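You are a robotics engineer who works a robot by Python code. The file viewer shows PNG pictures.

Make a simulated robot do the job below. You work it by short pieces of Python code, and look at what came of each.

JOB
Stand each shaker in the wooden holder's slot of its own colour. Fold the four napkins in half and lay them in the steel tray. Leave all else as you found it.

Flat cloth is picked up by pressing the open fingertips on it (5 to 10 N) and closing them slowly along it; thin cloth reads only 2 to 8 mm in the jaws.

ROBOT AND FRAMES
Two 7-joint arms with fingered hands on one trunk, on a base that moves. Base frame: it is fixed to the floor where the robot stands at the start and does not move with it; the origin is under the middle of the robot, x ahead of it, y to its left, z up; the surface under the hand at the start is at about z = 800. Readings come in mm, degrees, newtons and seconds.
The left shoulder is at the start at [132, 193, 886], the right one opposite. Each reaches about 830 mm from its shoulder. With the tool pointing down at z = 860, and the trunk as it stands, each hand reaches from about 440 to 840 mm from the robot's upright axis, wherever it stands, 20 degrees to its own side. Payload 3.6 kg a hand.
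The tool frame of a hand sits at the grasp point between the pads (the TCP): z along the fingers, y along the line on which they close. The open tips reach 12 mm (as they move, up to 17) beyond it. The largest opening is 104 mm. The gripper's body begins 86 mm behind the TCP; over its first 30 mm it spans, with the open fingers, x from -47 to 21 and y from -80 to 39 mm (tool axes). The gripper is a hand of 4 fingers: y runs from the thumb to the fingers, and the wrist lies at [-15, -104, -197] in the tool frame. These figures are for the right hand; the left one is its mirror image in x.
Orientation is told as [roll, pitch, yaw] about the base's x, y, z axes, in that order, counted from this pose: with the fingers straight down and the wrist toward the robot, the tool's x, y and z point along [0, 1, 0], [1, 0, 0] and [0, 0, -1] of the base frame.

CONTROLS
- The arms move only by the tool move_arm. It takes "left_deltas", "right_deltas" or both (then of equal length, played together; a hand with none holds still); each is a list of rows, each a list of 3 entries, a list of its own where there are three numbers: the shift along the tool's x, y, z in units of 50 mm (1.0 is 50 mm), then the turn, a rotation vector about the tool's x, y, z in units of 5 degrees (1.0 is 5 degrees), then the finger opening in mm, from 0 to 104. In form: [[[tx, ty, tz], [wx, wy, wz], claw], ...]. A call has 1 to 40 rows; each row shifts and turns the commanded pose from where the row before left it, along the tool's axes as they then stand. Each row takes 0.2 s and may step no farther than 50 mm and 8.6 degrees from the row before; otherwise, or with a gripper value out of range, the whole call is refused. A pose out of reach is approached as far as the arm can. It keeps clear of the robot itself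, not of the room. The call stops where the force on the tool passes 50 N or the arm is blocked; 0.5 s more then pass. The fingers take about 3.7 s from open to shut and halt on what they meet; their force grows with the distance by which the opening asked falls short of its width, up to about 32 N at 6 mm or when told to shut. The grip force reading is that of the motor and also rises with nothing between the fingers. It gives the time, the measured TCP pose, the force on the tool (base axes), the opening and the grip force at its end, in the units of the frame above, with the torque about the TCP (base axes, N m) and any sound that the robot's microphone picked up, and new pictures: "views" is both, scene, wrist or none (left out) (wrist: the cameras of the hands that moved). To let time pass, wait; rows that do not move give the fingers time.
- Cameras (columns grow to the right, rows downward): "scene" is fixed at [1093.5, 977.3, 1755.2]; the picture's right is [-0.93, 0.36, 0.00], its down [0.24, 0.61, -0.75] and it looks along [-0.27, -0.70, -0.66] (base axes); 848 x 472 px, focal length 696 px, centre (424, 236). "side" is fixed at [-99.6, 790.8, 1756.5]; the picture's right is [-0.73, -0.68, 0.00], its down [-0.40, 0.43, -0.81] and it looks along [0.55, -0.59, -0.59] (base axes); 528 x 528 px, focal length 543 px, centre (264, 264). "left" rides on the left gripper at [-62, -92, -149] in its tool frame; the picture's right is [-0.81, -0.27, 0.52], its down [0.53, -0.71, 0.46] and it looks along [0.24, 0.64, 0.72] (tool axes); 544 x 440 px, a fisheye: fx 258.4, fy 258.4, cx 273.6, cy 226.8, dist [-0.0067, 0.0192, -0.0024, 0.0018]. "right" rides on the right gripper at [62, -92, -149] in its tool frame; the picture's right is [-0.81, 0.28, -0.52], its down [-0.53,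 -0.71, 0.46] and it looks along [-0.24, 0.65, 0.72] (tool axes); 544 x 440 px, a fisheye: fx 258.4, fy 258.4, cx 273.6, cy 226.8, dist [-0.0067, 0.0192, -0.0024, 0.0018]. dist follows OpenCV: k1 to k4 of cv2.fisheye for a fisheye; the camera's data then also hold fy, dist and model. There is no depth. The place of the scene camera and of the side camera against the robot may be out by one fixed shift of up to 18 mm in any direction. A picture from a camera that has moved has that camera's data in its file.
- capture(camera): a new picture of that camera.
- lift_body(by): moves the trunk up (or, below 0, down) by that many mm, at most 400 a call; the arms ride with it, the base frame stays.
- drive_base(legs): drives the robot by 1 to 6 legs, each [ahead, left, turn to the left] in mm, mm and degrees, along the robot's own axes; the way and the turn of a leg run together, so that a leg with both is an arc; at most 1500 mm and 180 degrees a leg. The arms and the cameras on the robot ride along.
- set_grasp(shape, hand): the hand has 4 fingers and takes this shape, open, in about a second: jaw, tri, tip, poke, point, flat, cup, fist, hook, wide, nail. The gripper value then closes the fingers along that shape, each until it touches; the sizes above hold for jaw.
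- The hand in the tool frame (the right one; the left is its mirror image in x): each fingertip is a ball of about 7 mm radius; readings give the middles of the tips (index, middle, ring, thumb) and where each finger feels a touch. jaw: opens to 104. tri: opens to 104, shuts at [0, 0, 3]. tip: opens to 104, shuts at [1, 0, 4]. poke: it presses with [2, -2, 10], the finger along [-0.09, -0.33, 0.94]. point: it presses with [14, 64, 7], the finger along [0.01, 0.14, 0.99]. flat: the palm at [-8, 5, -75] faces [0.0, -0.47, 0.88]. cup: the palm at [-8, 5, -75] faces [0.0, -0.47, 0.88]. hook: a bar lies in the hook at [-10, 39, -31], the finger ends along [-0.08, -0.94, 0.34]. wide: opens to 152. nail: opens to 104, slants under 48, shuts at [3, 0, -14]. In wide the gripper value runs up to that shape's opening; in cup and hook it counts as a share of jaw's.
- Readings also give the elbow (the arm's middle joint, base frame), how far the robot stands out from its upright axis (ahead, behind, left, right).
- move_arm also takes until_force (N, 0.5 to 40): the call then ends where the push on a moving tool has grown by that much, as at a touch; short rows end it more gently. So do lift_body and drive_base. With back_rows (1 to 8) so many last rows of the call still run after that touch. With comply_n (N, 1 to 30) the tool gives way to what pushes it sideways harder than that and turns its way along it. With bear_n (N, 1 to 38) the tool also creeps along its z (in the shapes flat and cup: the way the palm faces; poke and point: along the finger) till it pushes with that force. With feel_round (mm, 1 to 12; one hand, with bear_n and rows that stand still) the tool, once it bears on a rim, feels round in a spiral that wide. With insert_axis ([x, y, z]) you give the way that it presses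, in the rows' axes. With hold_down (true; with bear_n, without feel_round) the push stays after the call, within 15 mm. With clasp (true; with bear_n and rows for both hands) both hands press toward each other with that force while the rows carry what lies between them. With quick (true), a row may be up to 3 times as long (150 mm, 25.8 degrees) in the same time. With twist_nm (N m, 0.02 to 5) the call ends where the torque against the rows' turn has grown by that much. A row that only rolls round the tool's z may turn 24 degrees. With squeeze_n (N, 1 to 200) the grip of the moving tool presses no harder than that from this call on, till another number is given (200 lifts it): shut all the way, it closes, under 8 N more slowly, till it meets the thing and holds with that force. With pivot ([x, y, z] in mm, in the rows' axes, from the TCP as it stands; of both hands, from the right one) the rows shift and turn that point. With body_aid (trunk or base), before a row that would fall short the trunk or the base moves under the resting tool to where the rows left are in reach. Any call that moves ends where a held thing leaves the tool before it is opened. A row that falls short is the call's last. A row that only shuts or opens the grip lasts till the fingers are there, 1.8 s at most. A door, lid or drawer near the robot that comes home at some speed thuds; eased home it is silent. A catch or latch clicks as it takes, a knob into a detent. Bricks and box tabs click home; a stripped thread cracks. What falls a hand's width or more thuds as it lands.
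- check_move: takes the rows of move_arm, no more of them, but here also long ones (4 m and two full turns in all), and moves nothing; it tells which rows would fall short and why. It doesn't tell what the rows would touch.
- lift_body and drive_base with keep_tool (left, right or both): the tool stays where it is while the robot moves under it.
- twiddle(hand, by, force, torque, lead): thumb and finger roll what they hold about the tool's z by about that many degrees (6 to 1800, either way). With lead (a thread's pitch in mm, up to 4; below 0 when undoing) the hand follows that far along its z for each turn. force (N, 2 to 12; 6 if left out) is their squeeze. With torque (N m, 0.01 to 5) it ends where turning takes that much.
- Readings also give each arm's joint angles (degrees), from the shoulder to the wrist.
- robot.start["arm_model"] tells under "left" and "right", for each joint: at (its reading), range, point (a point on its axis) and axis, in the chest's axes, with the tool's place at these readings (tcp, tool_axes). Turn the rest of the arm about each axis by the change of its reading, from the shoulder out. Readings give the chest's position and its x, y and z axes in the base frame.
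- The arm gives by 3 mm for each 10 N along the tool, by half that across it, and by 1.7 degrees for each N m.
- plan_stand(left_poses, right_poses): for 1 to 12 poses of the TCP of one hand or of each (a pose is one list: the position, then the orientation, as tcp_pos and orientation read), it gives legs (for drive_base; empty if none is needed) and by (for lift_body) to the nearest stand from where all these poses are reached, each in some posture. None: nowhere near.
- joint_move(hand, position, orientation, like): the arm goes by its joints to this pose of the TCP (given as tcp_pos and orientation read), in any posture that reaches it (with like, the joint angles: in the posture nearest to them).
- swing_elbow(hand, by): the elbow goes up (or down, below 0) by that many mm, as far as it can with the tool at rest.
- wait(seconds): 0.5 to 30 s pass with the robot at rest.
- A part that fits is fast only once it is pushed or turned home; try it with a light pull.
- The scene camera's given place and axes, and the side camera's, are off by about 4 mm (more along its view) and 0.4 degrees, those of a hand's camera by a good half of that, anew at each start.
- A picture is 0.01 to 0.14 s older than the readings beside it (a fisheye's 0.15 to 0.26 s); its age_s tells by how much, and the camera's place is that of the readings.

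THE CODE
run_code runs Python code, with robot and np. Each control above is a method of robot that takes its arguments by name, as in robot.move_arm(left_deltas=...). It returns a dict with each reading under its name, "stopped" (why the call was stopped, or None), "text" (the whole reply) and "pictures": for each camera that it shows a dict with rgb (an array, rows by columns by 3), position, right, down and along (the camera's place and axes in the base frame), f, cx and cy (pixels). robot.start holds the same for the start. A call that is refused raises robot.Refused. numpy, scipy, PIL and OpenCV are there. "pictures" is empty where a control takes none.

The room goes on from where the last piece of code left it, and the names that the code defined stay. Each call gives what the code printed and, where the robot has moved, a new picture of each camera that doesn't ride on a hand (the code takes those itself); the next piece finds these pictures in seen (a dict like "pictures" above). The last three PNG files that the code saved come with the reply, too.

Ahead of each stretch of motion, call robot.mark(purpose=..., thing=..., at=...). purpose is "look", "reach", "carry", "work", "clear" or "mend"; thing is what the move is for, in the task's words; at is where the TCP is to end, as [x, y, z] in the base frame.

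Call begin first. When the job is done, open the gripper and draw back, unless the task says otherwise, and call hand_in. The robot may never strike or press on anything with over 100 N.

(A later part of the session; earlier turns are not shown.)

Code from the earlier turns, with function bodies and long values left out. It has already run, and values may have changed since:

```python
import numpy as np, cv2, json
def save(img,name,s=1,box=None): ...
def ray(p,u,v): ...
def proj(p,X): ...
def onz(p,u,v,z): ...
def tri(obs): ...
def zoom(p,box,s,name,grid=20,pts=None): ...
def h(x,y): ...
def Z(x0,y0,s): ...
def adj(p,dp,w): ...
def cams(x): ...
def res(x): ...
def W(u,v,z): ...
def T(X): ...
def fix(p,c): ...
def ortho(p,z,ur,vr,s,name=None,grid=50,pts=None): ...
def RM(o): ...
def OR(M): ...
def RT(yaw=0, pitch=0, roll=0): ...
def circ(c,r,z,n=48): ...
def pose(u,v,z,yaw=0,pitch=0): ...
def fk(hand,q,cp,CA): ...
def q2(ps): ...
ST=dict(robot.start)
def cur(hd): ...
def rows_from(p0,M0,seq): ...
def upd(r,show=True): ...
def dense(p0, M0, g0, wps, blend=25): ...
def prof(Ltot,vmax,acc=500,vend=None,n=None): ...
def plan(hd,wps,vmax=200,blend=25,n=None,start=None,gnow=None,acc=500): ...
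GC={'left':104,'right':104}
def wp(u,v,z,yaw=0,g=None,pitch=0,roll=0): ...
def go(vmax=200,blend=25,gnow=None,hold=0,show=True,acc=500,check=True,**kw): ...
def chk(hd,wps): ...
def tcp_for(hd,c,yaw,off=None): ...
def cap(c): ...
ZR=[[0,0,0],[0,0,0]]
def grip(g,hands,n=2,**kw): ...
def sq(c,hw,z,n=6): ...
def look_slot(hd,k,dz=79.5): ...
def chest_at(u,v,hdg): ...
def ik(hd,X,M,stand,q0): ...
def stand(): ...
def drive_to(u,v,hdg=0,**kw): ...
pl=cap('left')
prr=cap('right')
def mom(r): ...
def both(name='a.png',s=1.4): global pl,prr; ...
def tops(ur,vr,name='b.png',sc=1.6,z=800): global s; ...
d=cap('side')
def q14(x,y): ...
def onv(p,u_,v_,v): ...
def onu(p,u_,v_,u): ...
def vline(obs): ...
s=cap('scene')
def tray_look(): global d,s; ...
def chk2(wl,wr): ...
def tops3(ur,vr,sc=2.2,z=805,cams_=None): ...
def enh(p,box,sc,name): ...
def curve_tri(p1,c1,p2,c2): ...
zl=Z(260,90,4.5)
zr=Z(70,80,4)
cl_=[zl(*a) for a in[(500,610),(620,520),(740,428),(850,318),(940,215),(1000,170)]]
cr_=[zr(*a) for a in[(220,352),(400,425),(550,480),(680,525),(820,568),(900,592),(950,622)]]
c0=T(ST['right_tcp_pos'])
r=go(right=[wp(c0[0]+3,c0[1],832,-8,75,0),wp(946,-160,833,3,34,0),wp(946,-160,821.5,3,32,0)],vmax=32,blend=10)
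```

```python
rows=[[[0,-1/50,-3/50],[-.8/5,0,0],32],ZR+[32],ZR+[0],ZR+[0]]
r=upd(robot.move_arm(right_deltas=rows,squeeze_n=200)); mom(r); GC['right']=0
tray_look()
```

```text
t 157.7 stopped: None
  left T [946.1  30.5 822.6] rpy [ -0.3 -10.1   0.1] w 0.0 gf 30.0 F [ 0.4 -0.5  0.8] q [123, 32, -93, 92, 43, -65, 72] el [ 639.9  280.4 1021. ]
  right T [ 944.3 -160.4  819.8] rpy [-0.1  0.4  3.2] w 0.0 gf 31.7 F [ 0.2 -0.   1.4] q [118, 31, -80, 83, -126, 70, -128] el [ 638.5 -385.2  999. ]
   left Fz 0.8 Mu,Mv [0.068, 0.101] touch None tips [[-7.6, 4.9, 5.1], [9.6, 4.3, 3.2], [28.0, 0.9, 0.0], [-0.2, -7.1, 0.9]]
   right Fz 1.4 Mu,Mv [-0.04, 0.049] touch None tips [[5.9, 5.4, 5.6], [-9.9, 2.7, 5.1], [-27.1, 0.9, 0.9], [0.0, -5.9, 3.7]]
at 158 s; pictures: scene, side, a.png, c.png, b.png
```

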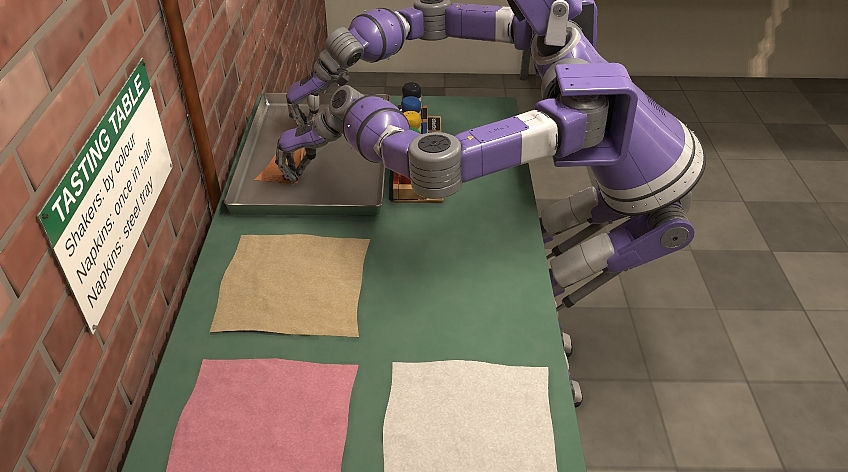

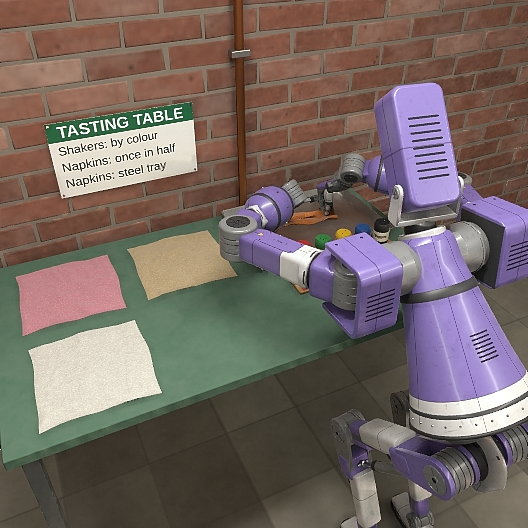

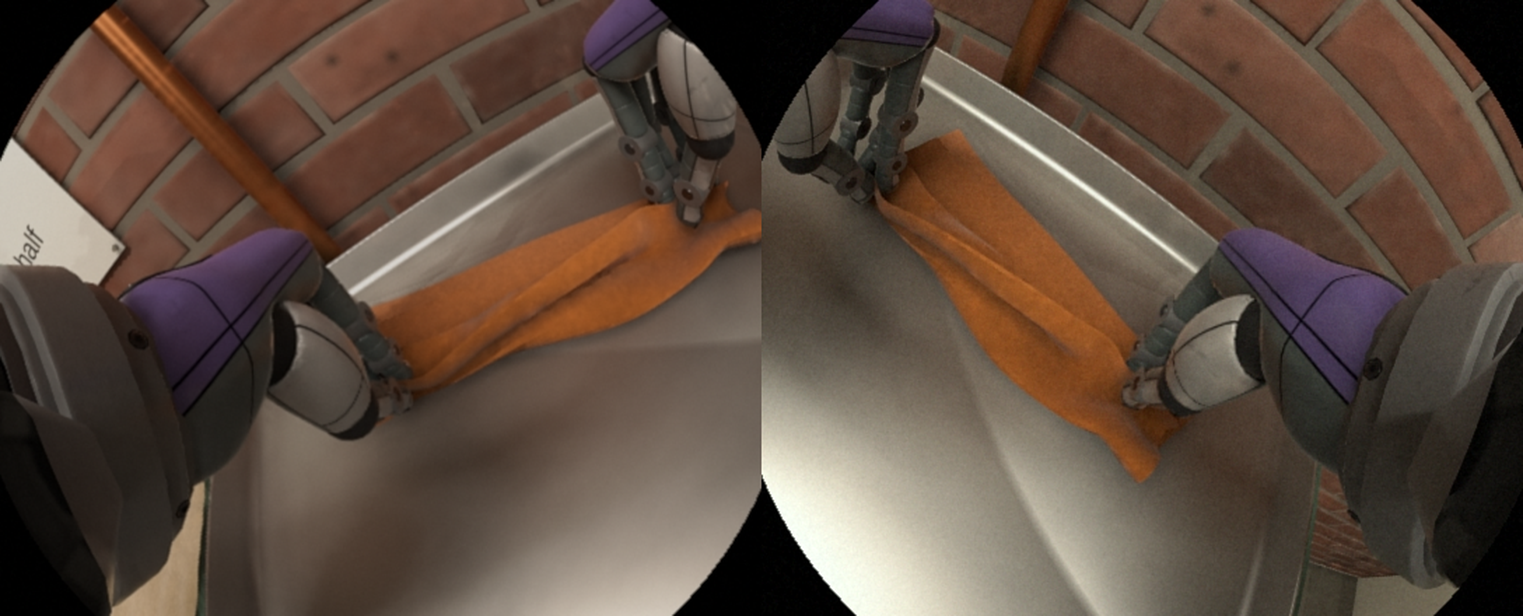

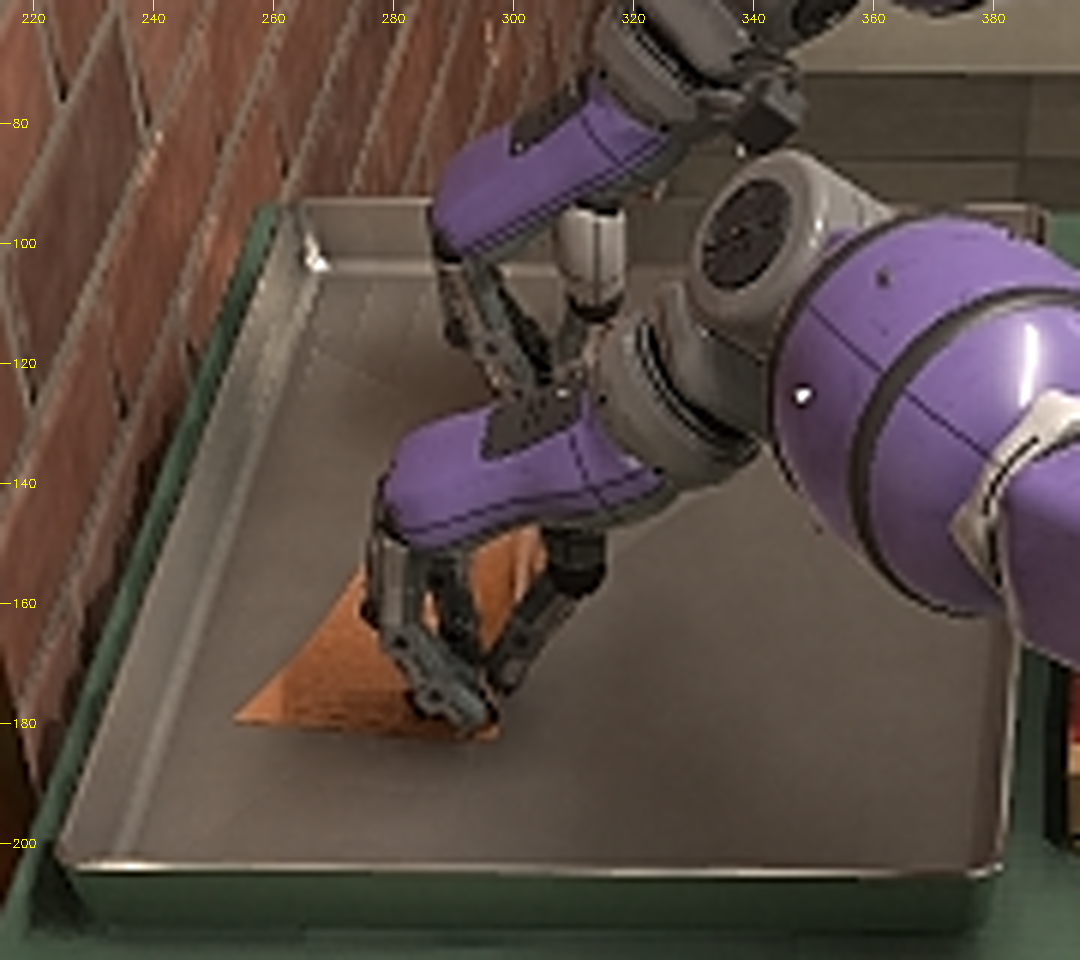

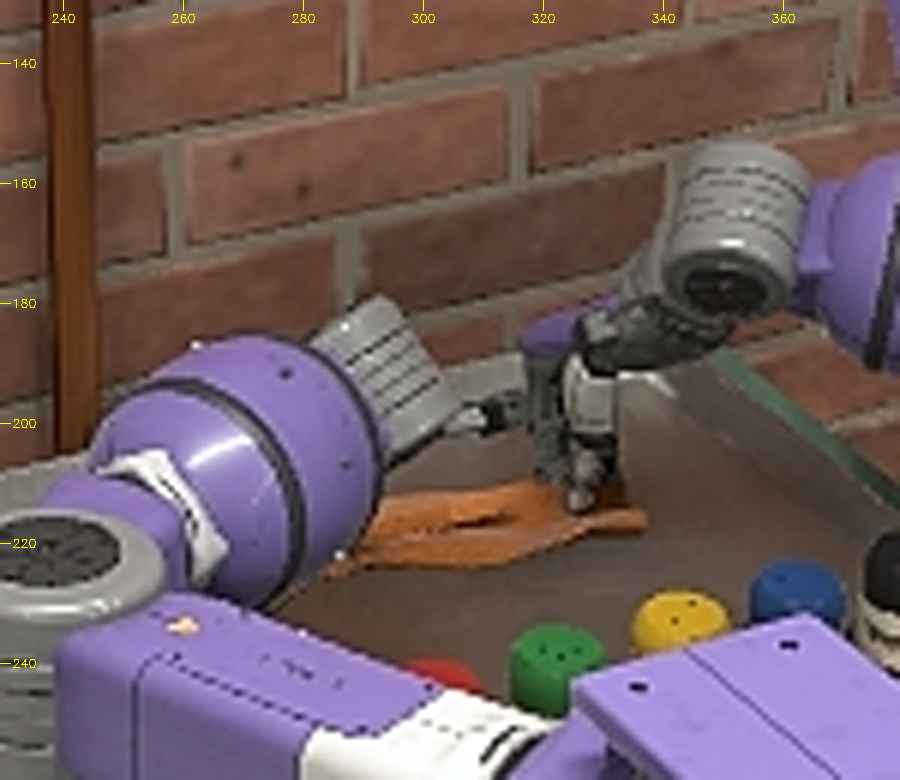

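```python
robot.mark(purpose='mend',thing='orange napkin',at=[float(a) for a in W(945,-160,985)])
r=go(left=[wp(946,30.5,985,0,0,-10)],right=[wp(945,-160,985,0,0,-10)],vmax=80); mom(r)
tray_look(); zoom(s,(215,20,395,200),6,'c.png',20); zoom(d,(230,120,380,260),6,'b.png',20)
```

```text
t 160.6 stopped: None
  left T [945.9  29.9 984.9] rpy [  0.1 -10.1   0. ] w 0.0 gf 30.2 F [0.4 0.1 0.3] q [138, 30, -85, 87, 60, -76, 60] el [ 637.6  269.8 1099. ]
  right T [ 944.  -160.7  984.8] rpy [  0.  -10.2  -0.2] w 0.0 gf 32.0 F [ 0.1  0.4 -0.1] q [131, 32, -75, 89, -125, 81, -125] el [ 635.3 -390.7 1070. ]
   left Fz 0.3 Mu,Mv [0.003, 0.076] touch None tips [[-7.6, 4.9, 5.1], [9.6, 4.3, 3.2], [28.0, 0.9, 0.0], [-1.6, -7.2, 1.0]]
   right Fz -0.1 Mu,Mv [-0.052, 0.023] touch None tips [[5.9, 5.4, 5.6], [-11.3, 2.0, 4.3], [-27.1, 0.9, 0.9], [0.5, -4.5, 3.5]]
at 162 s; pictures: scene, side, a.png, c.png, b.png
```

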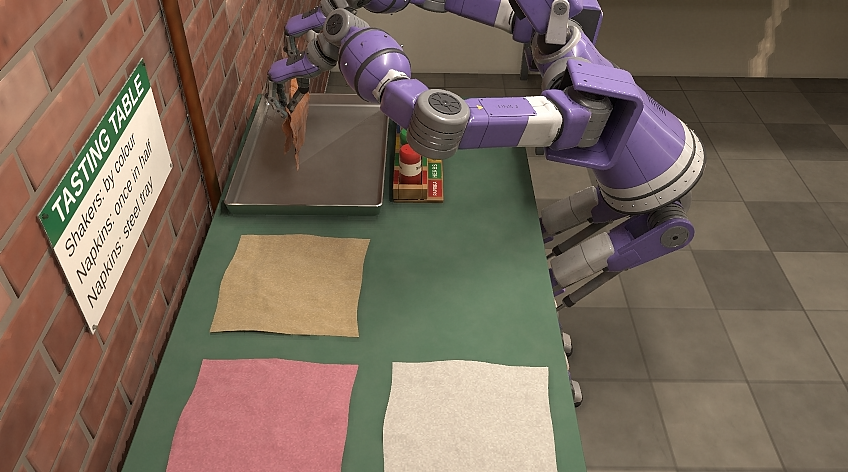

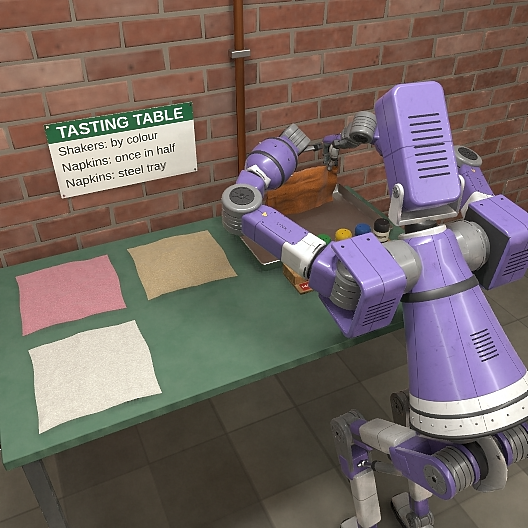

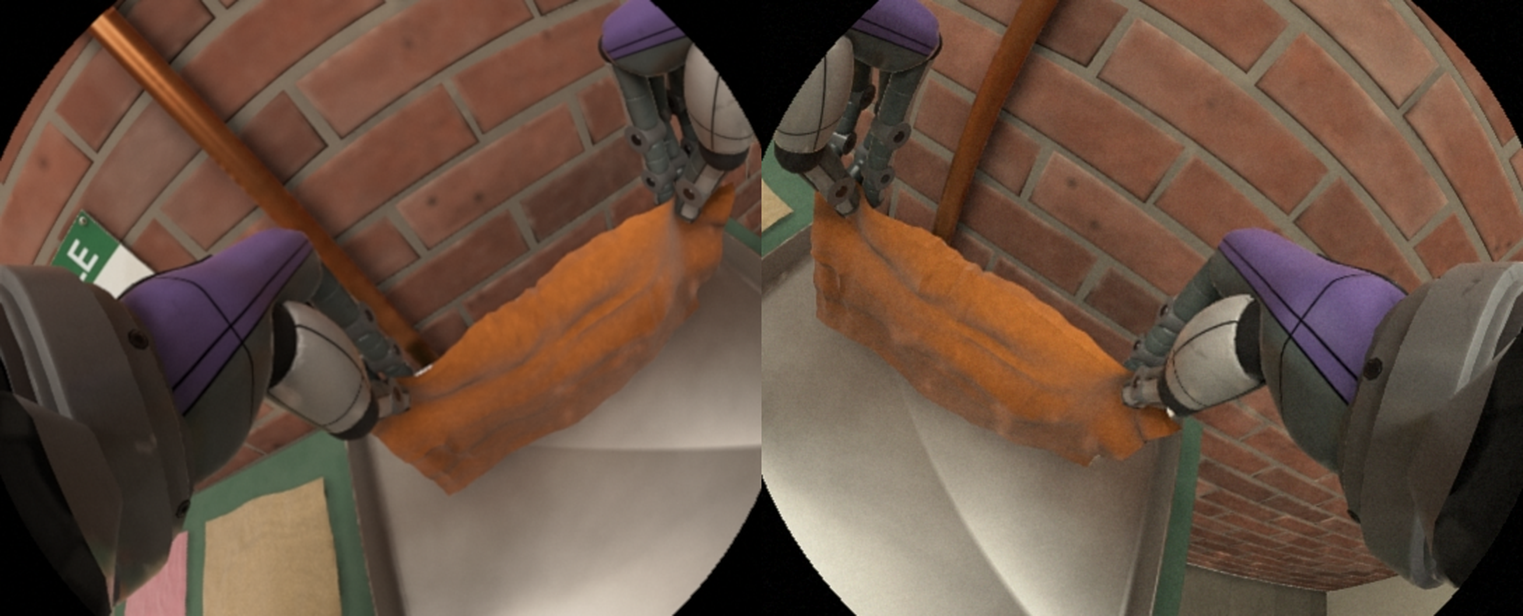

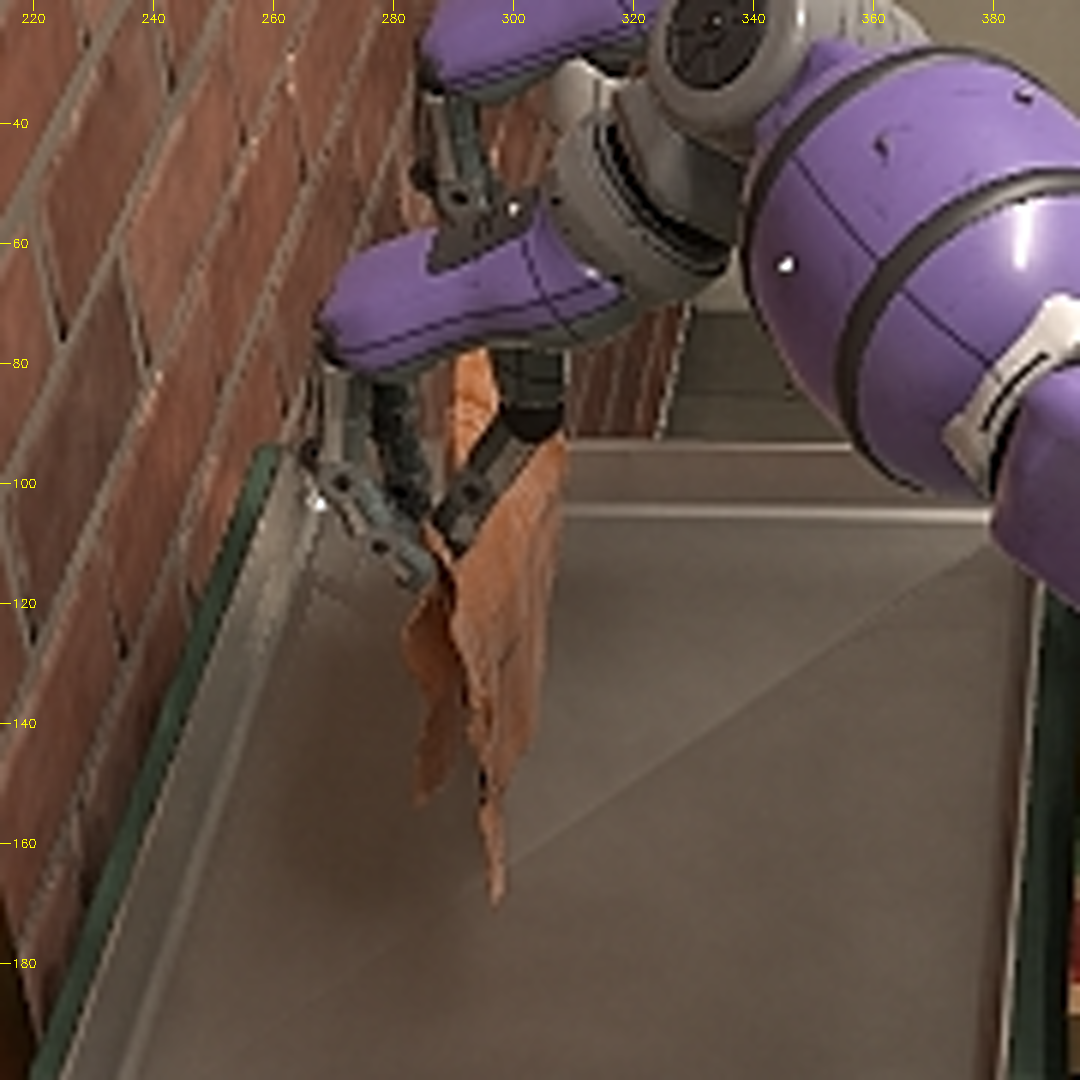

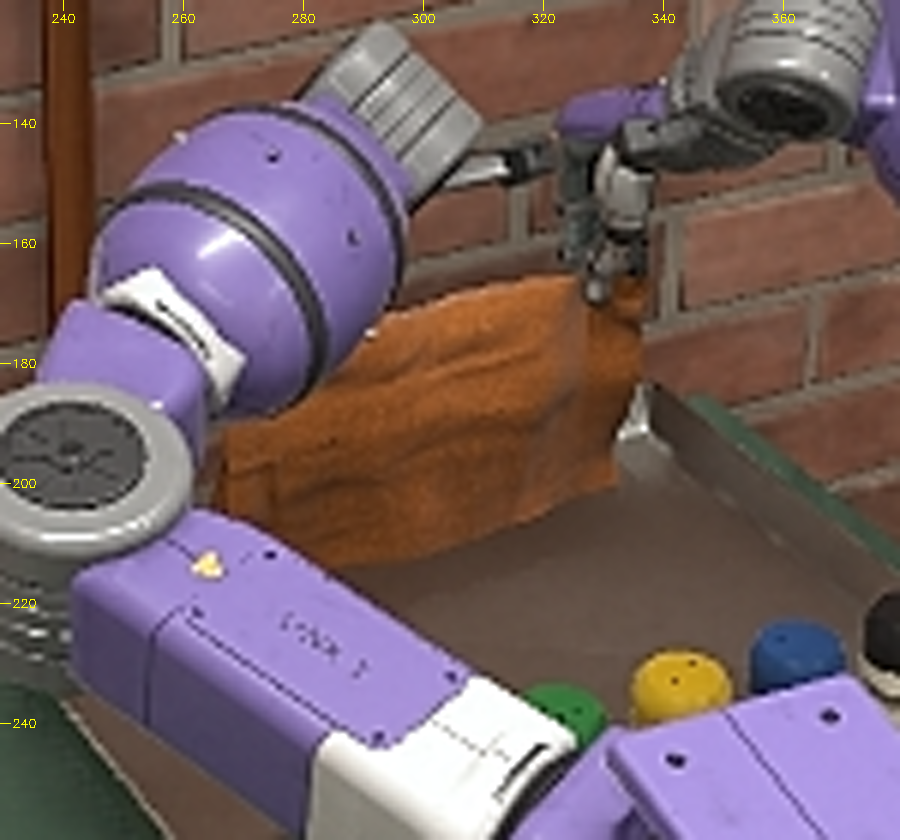

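```python
both()
enh(prr,(130,240,330,360),6,'a.png'); enh(pl,(400,100,544,290),6,'b.png')
zs=Z(215,20,6); zd=Z(230,120,6)
X,e=tri([(pl,*q14(449,494)),(prr,*q14(817,316)),(s,*zs(497,908))]); print('near L',T(X),e)
X,e=tri([(prr,*q14(1088,466)),(d,*zd(617,486))]); print('near R',T(X),e)
for v in(50,60): print('far L',onv(s,*zs(418,808),v))
```

```text
near L [938.5  65.9 842.1] [[0.1, -2.6], [-1.4, 0.3], [0.6, 0.3]]
near R [ 961.5 -195.5  839.9] [[-1.6, -2.3], [1.0, 0.1]]
far L [967.   50.  875.6]
far L [964.7  60.  882.6]
at 162 s; pictures: a.png, b.png
```

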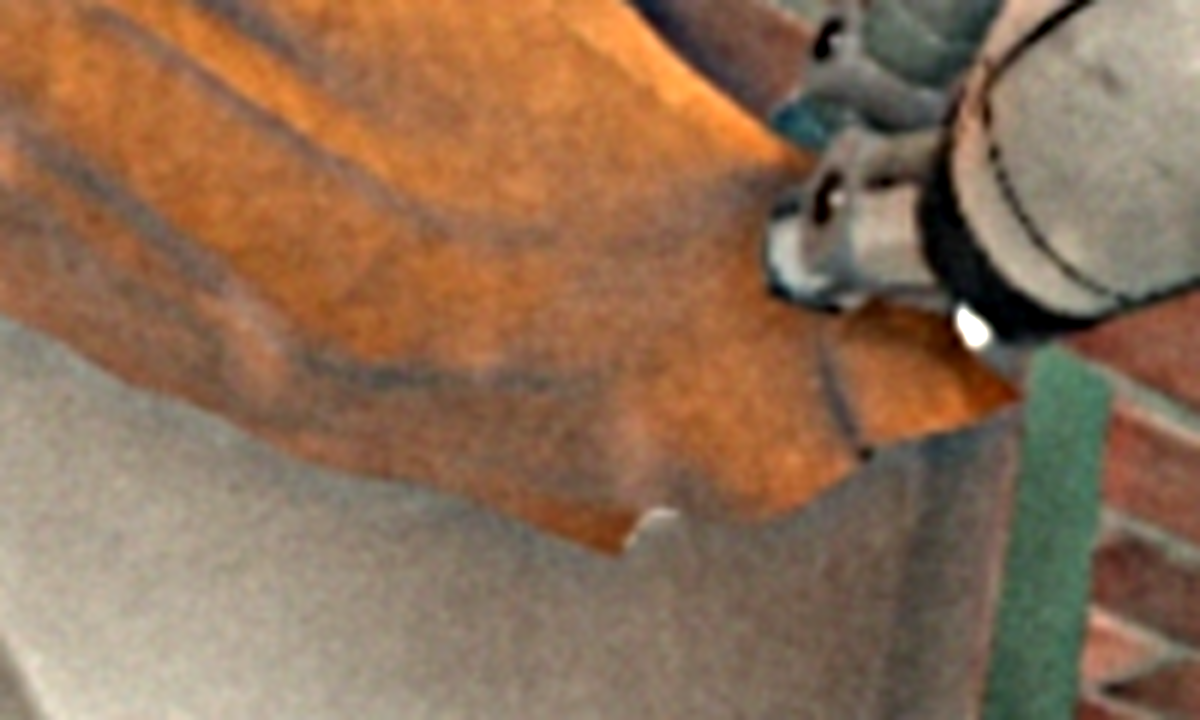

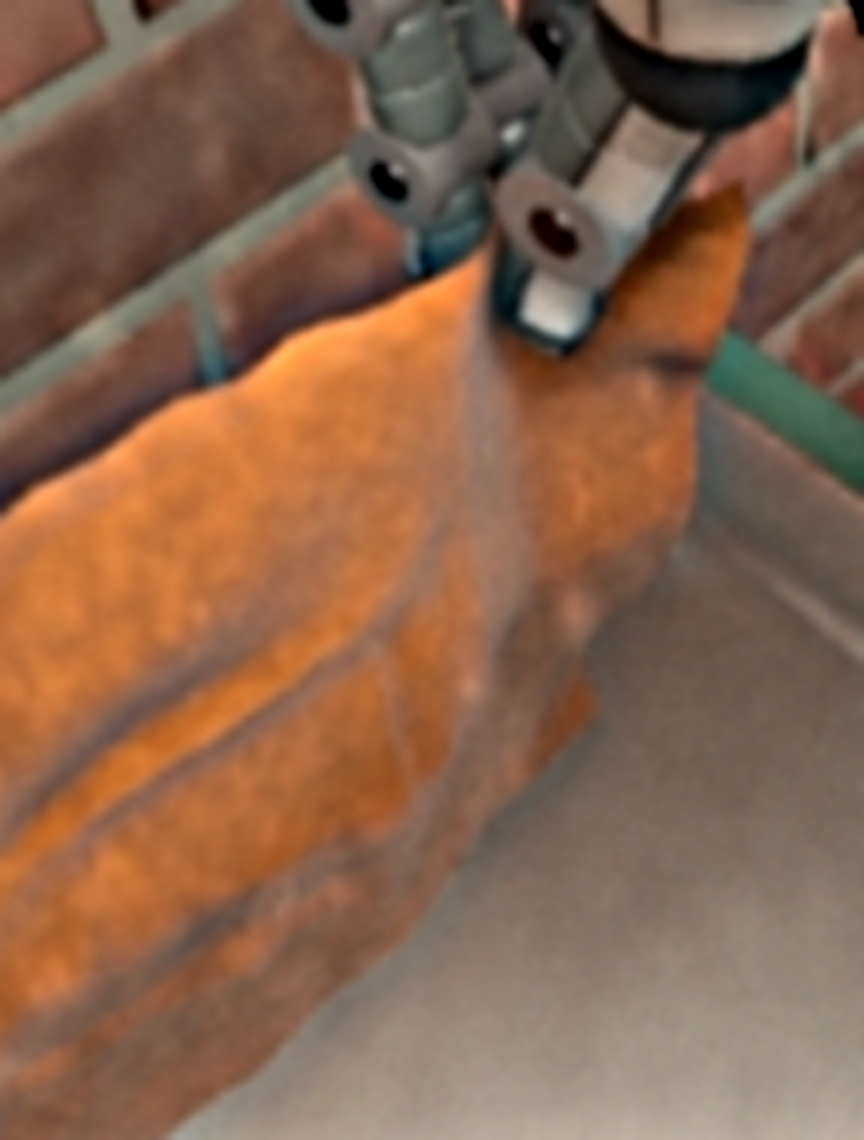

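```python
F0=803; vl,vr=30,-160.5
robot.mark(purpose='mend',thing='orange napkin',at=[float(a) for a in W(935,vl,820)])
def two(pts,dv=0,**kw):
    return go(left=[wp(u,vl,F0+h_,0,g,p) for u,h_,p,g in pts],right=[wp(u,vr,F0+h_,0,g,p) for u,h_,p,g in pts],**kw)
r=two([(872,156,8,0),(885,138,8,0),(935,122,0,0),(958,113,-26,0)],vmax=80,blend=14)
tray_look()
```

```text
t 166.6 stopped: None
  left T [958.6  30.1 916.5] rpy [  0.1 -25.7  -0.2] w 0.0 gf 29.7 F [0.3 0.1 0.6] q [128, 35, -91, 100, 32, -68, 78] el [ 632.3  294.6 1046. ]
  right T [ 958.  -160.2  916.2] rpy [  0.1 -26.1   0.1] w 0.0 gf 31.9 F [-0.3  0.3  0.3] q [120, 38, -79, 102, -151, 70, -110] el [ 622.  -417.3 1011. ]
at 167 s; pictures: scene, side, a.png, c.png, b.png
```

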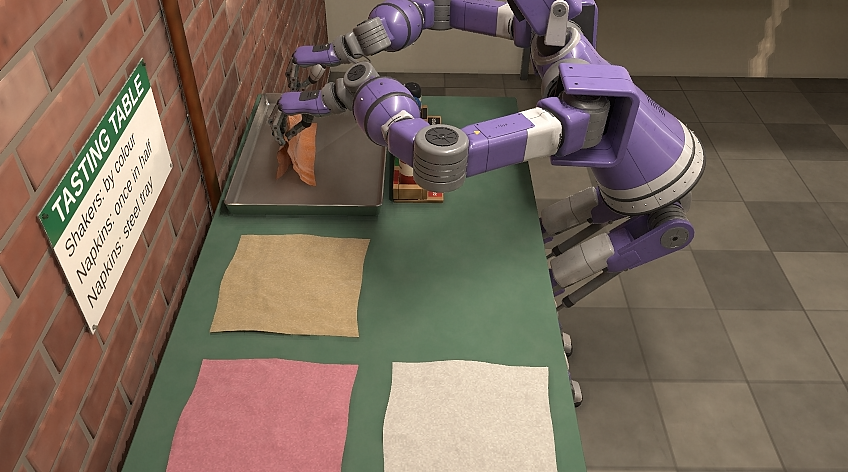

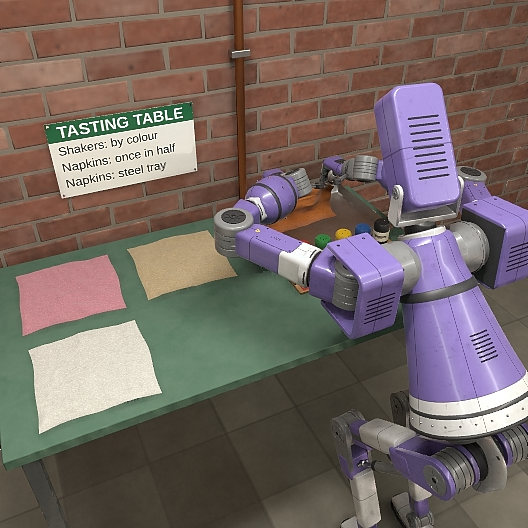

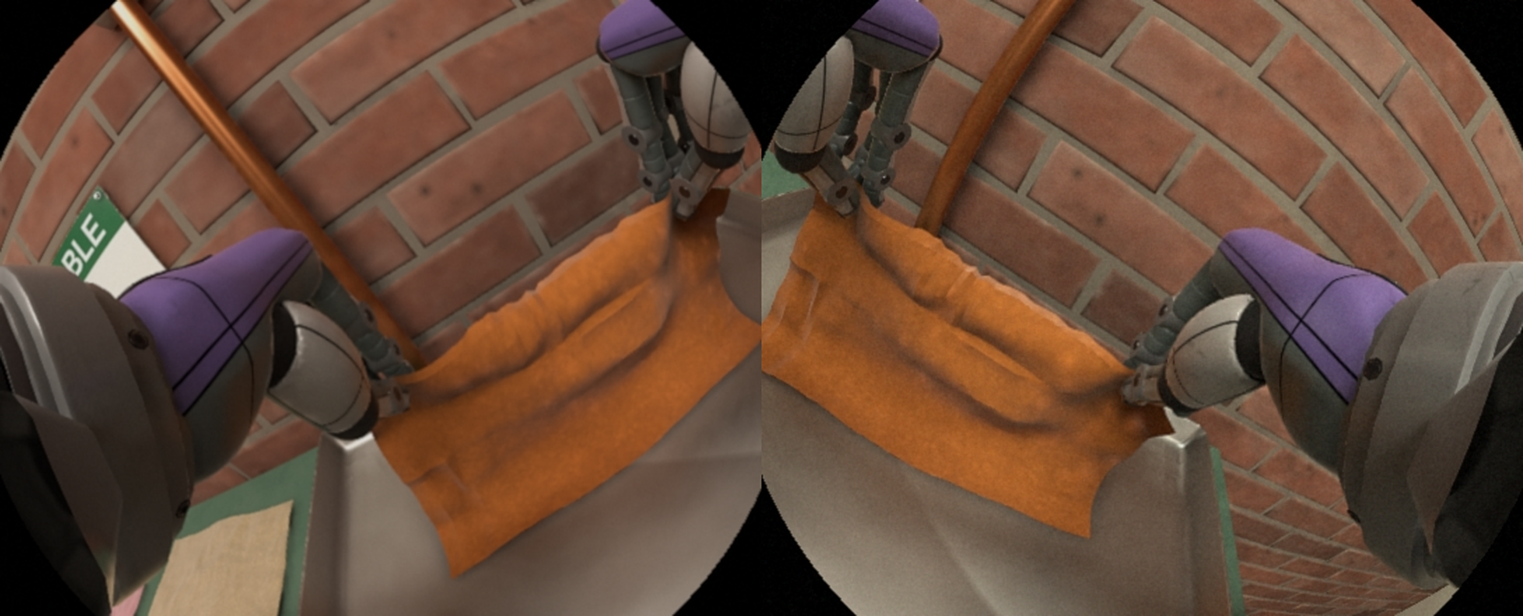

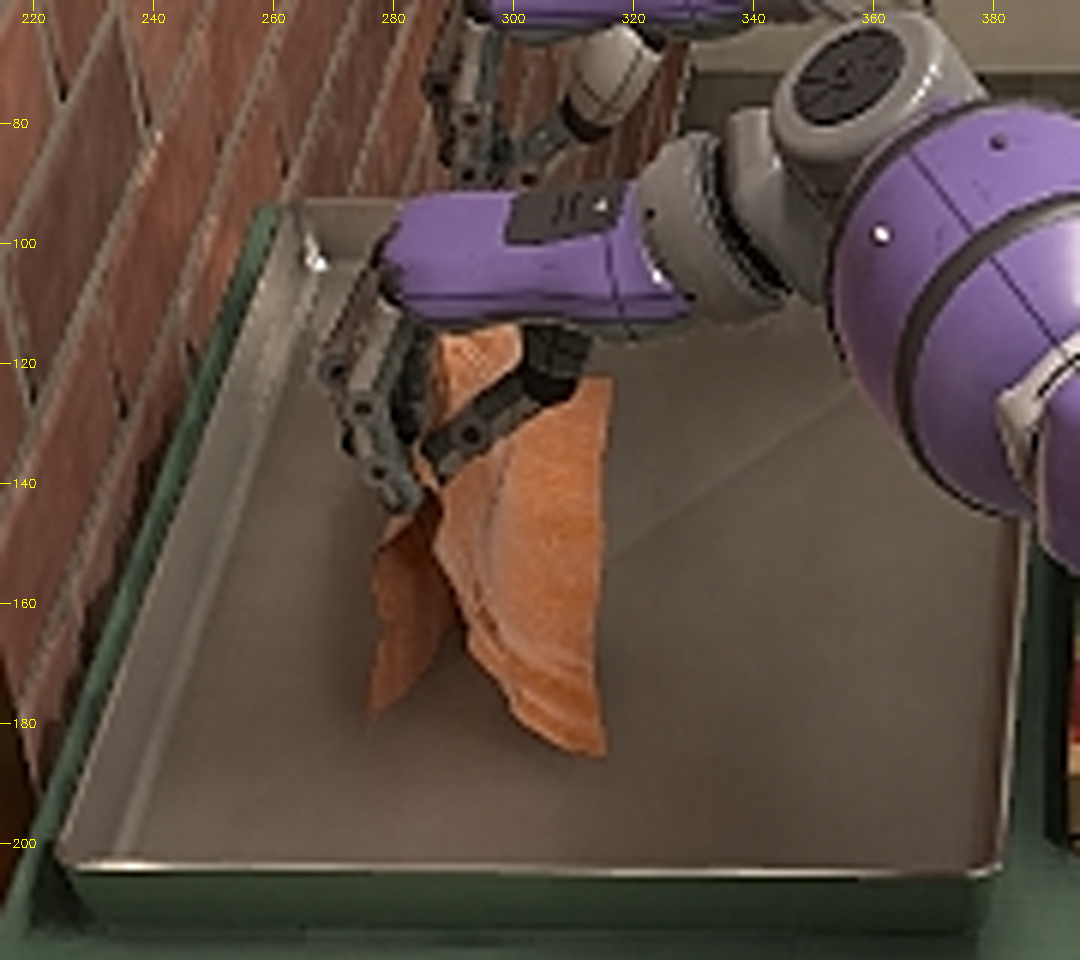

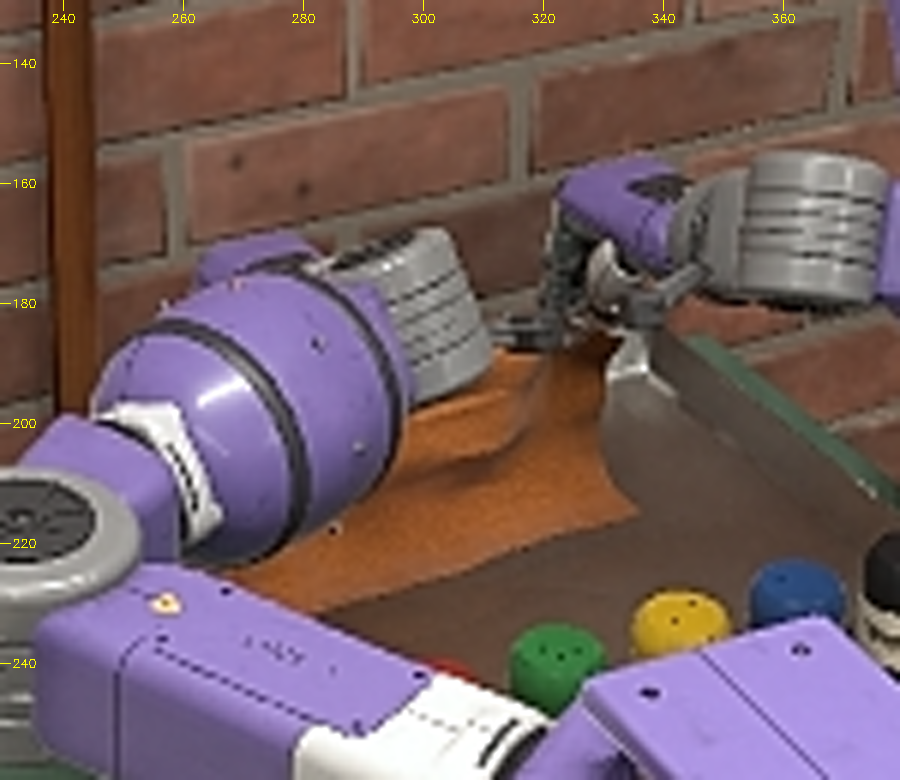

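```python
r=two([(943,100,-26,0),(932,75,-20,0),(928,58,-14,0)],vmax=60,blend=10)
tray_look()
```

```text
t 168.8 stopped: None
  left T [927.5  29.8 860.4] rpy [  0.  -14.   -0.1] w 0.0 gf 30.0 F [0.3 0.  0.5] q [126, 35, -92, 101, 41, -70, 75] el [ 632.3  294.6 1035. ]
  right T [ 928.4 -160.6  861.3] rpy [  0.2 -13.9  -0.1] w 0.0 gf 32.3 F [-0.1  0.4  0.2] q [117, 38, -80, 101, -142, 73, -113] el [ 620.7 -416.7 1002. ]
at 169 s; pictures: scene, side, a.png, c.png, b.png
```

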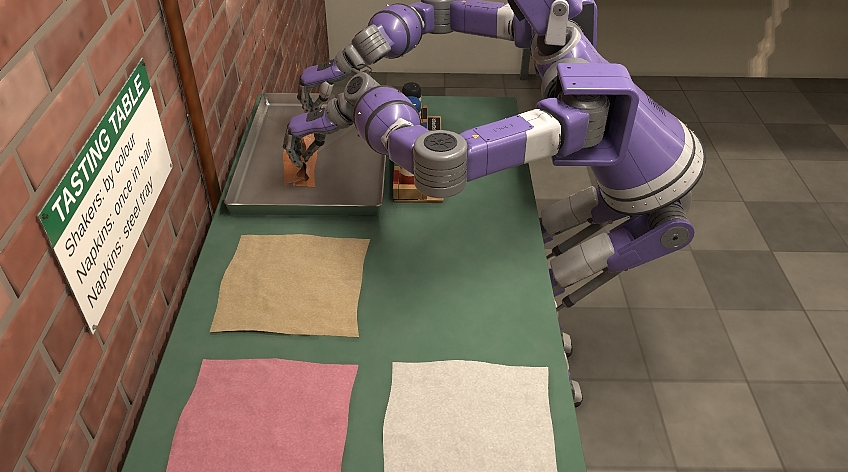

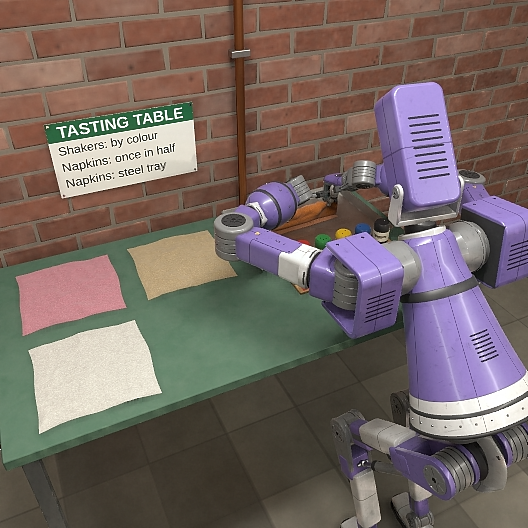

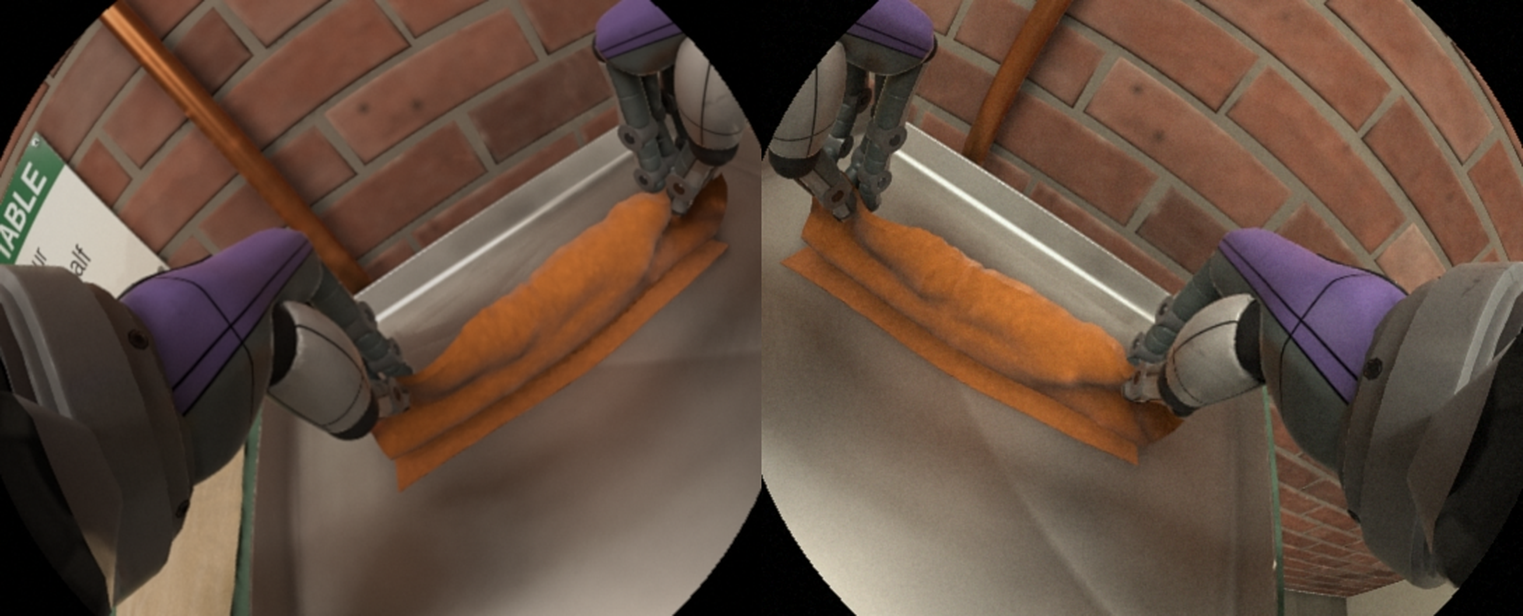

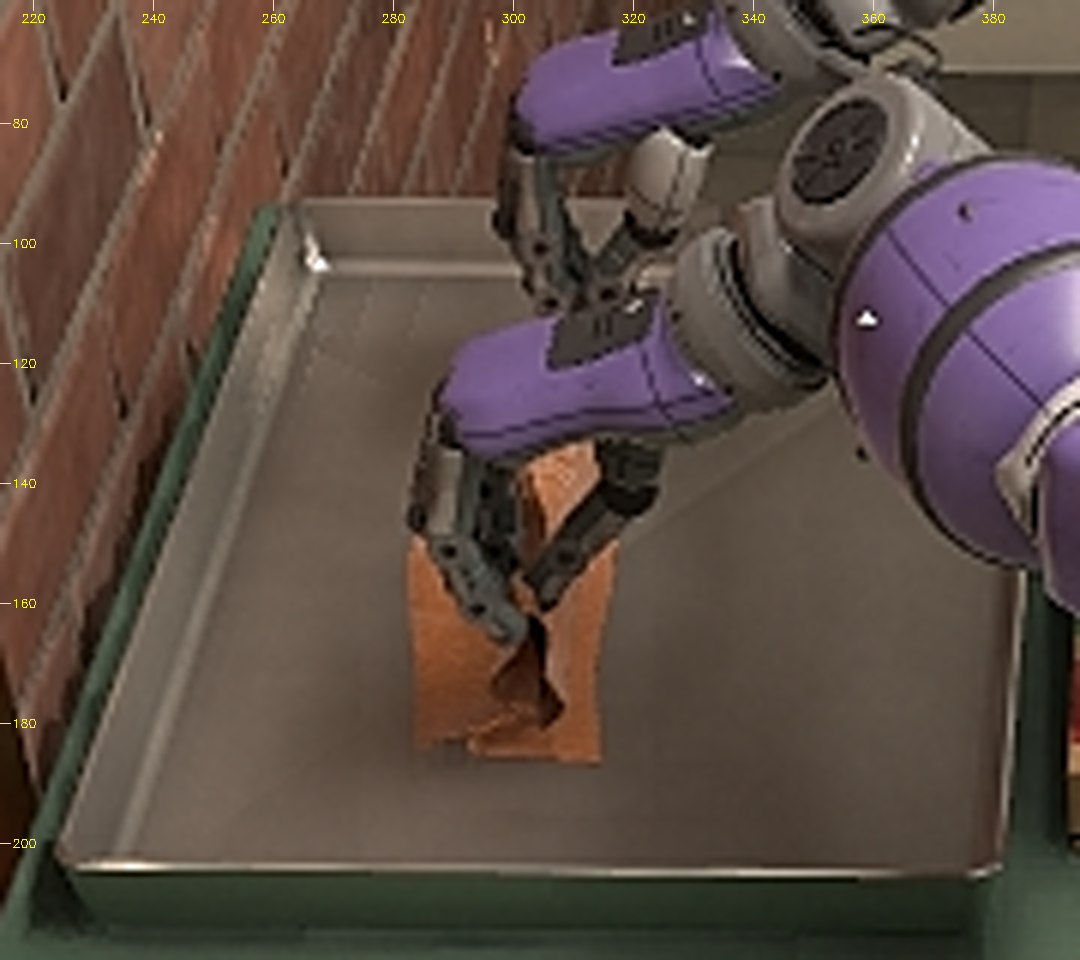

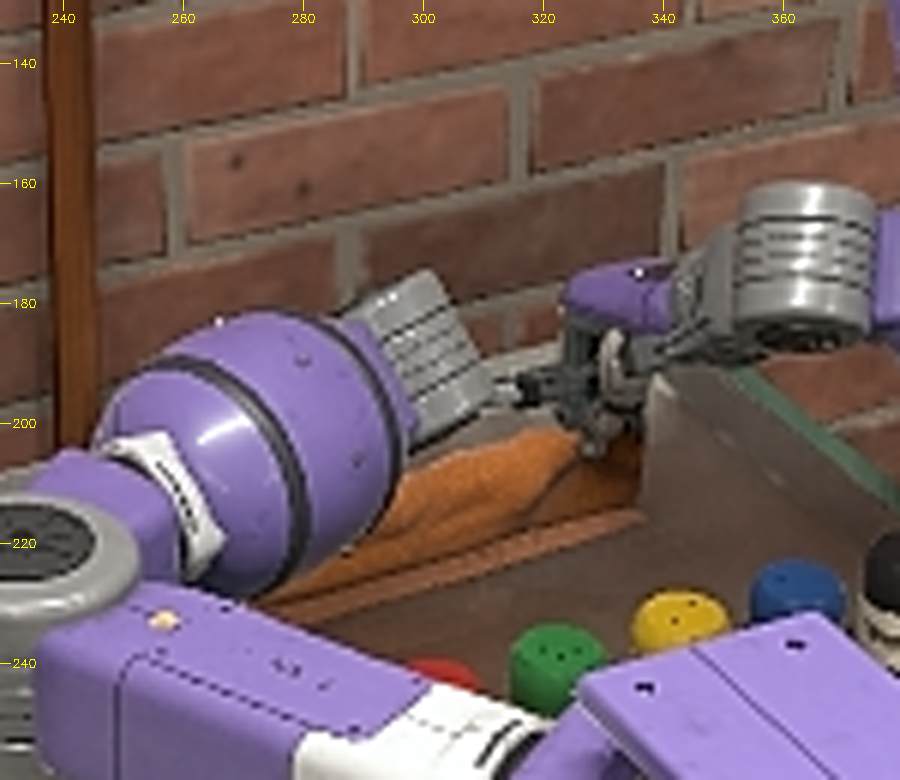

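```python
robot.mark(purpose='mend',thing='orange napkin',at=[float(a) for a in W(1044,vl,826)])
r=two([(975,48,-10,0),(1025,32,-10,0),(1044,24,-10,0)],vmax=70,blend=10)
tray_look()
```

```text
t 171.3 stopped: None
  left T [1043.7   30.4  827.8] rpy [  0.  -10.3  -0.1] w 0.0 gf 30.0 F [ 0.1 -0.4  0.5] q [123, 18, -90, 58, 52, -53, 52] el [ 665.3  206.6 1017. ]
  right T [1043.5 -160.4  827.2] rpy [ -0.2 -10.1   0. ] w 0.0 gf 32.1 F [-0.   0.3  0.1] q [118, 20, -80, 58, -133, 56, -133] el [ 660.1 -327.5  998. ]
at 171 s; pictures: scene, side, a.png, c.png, b.png
```

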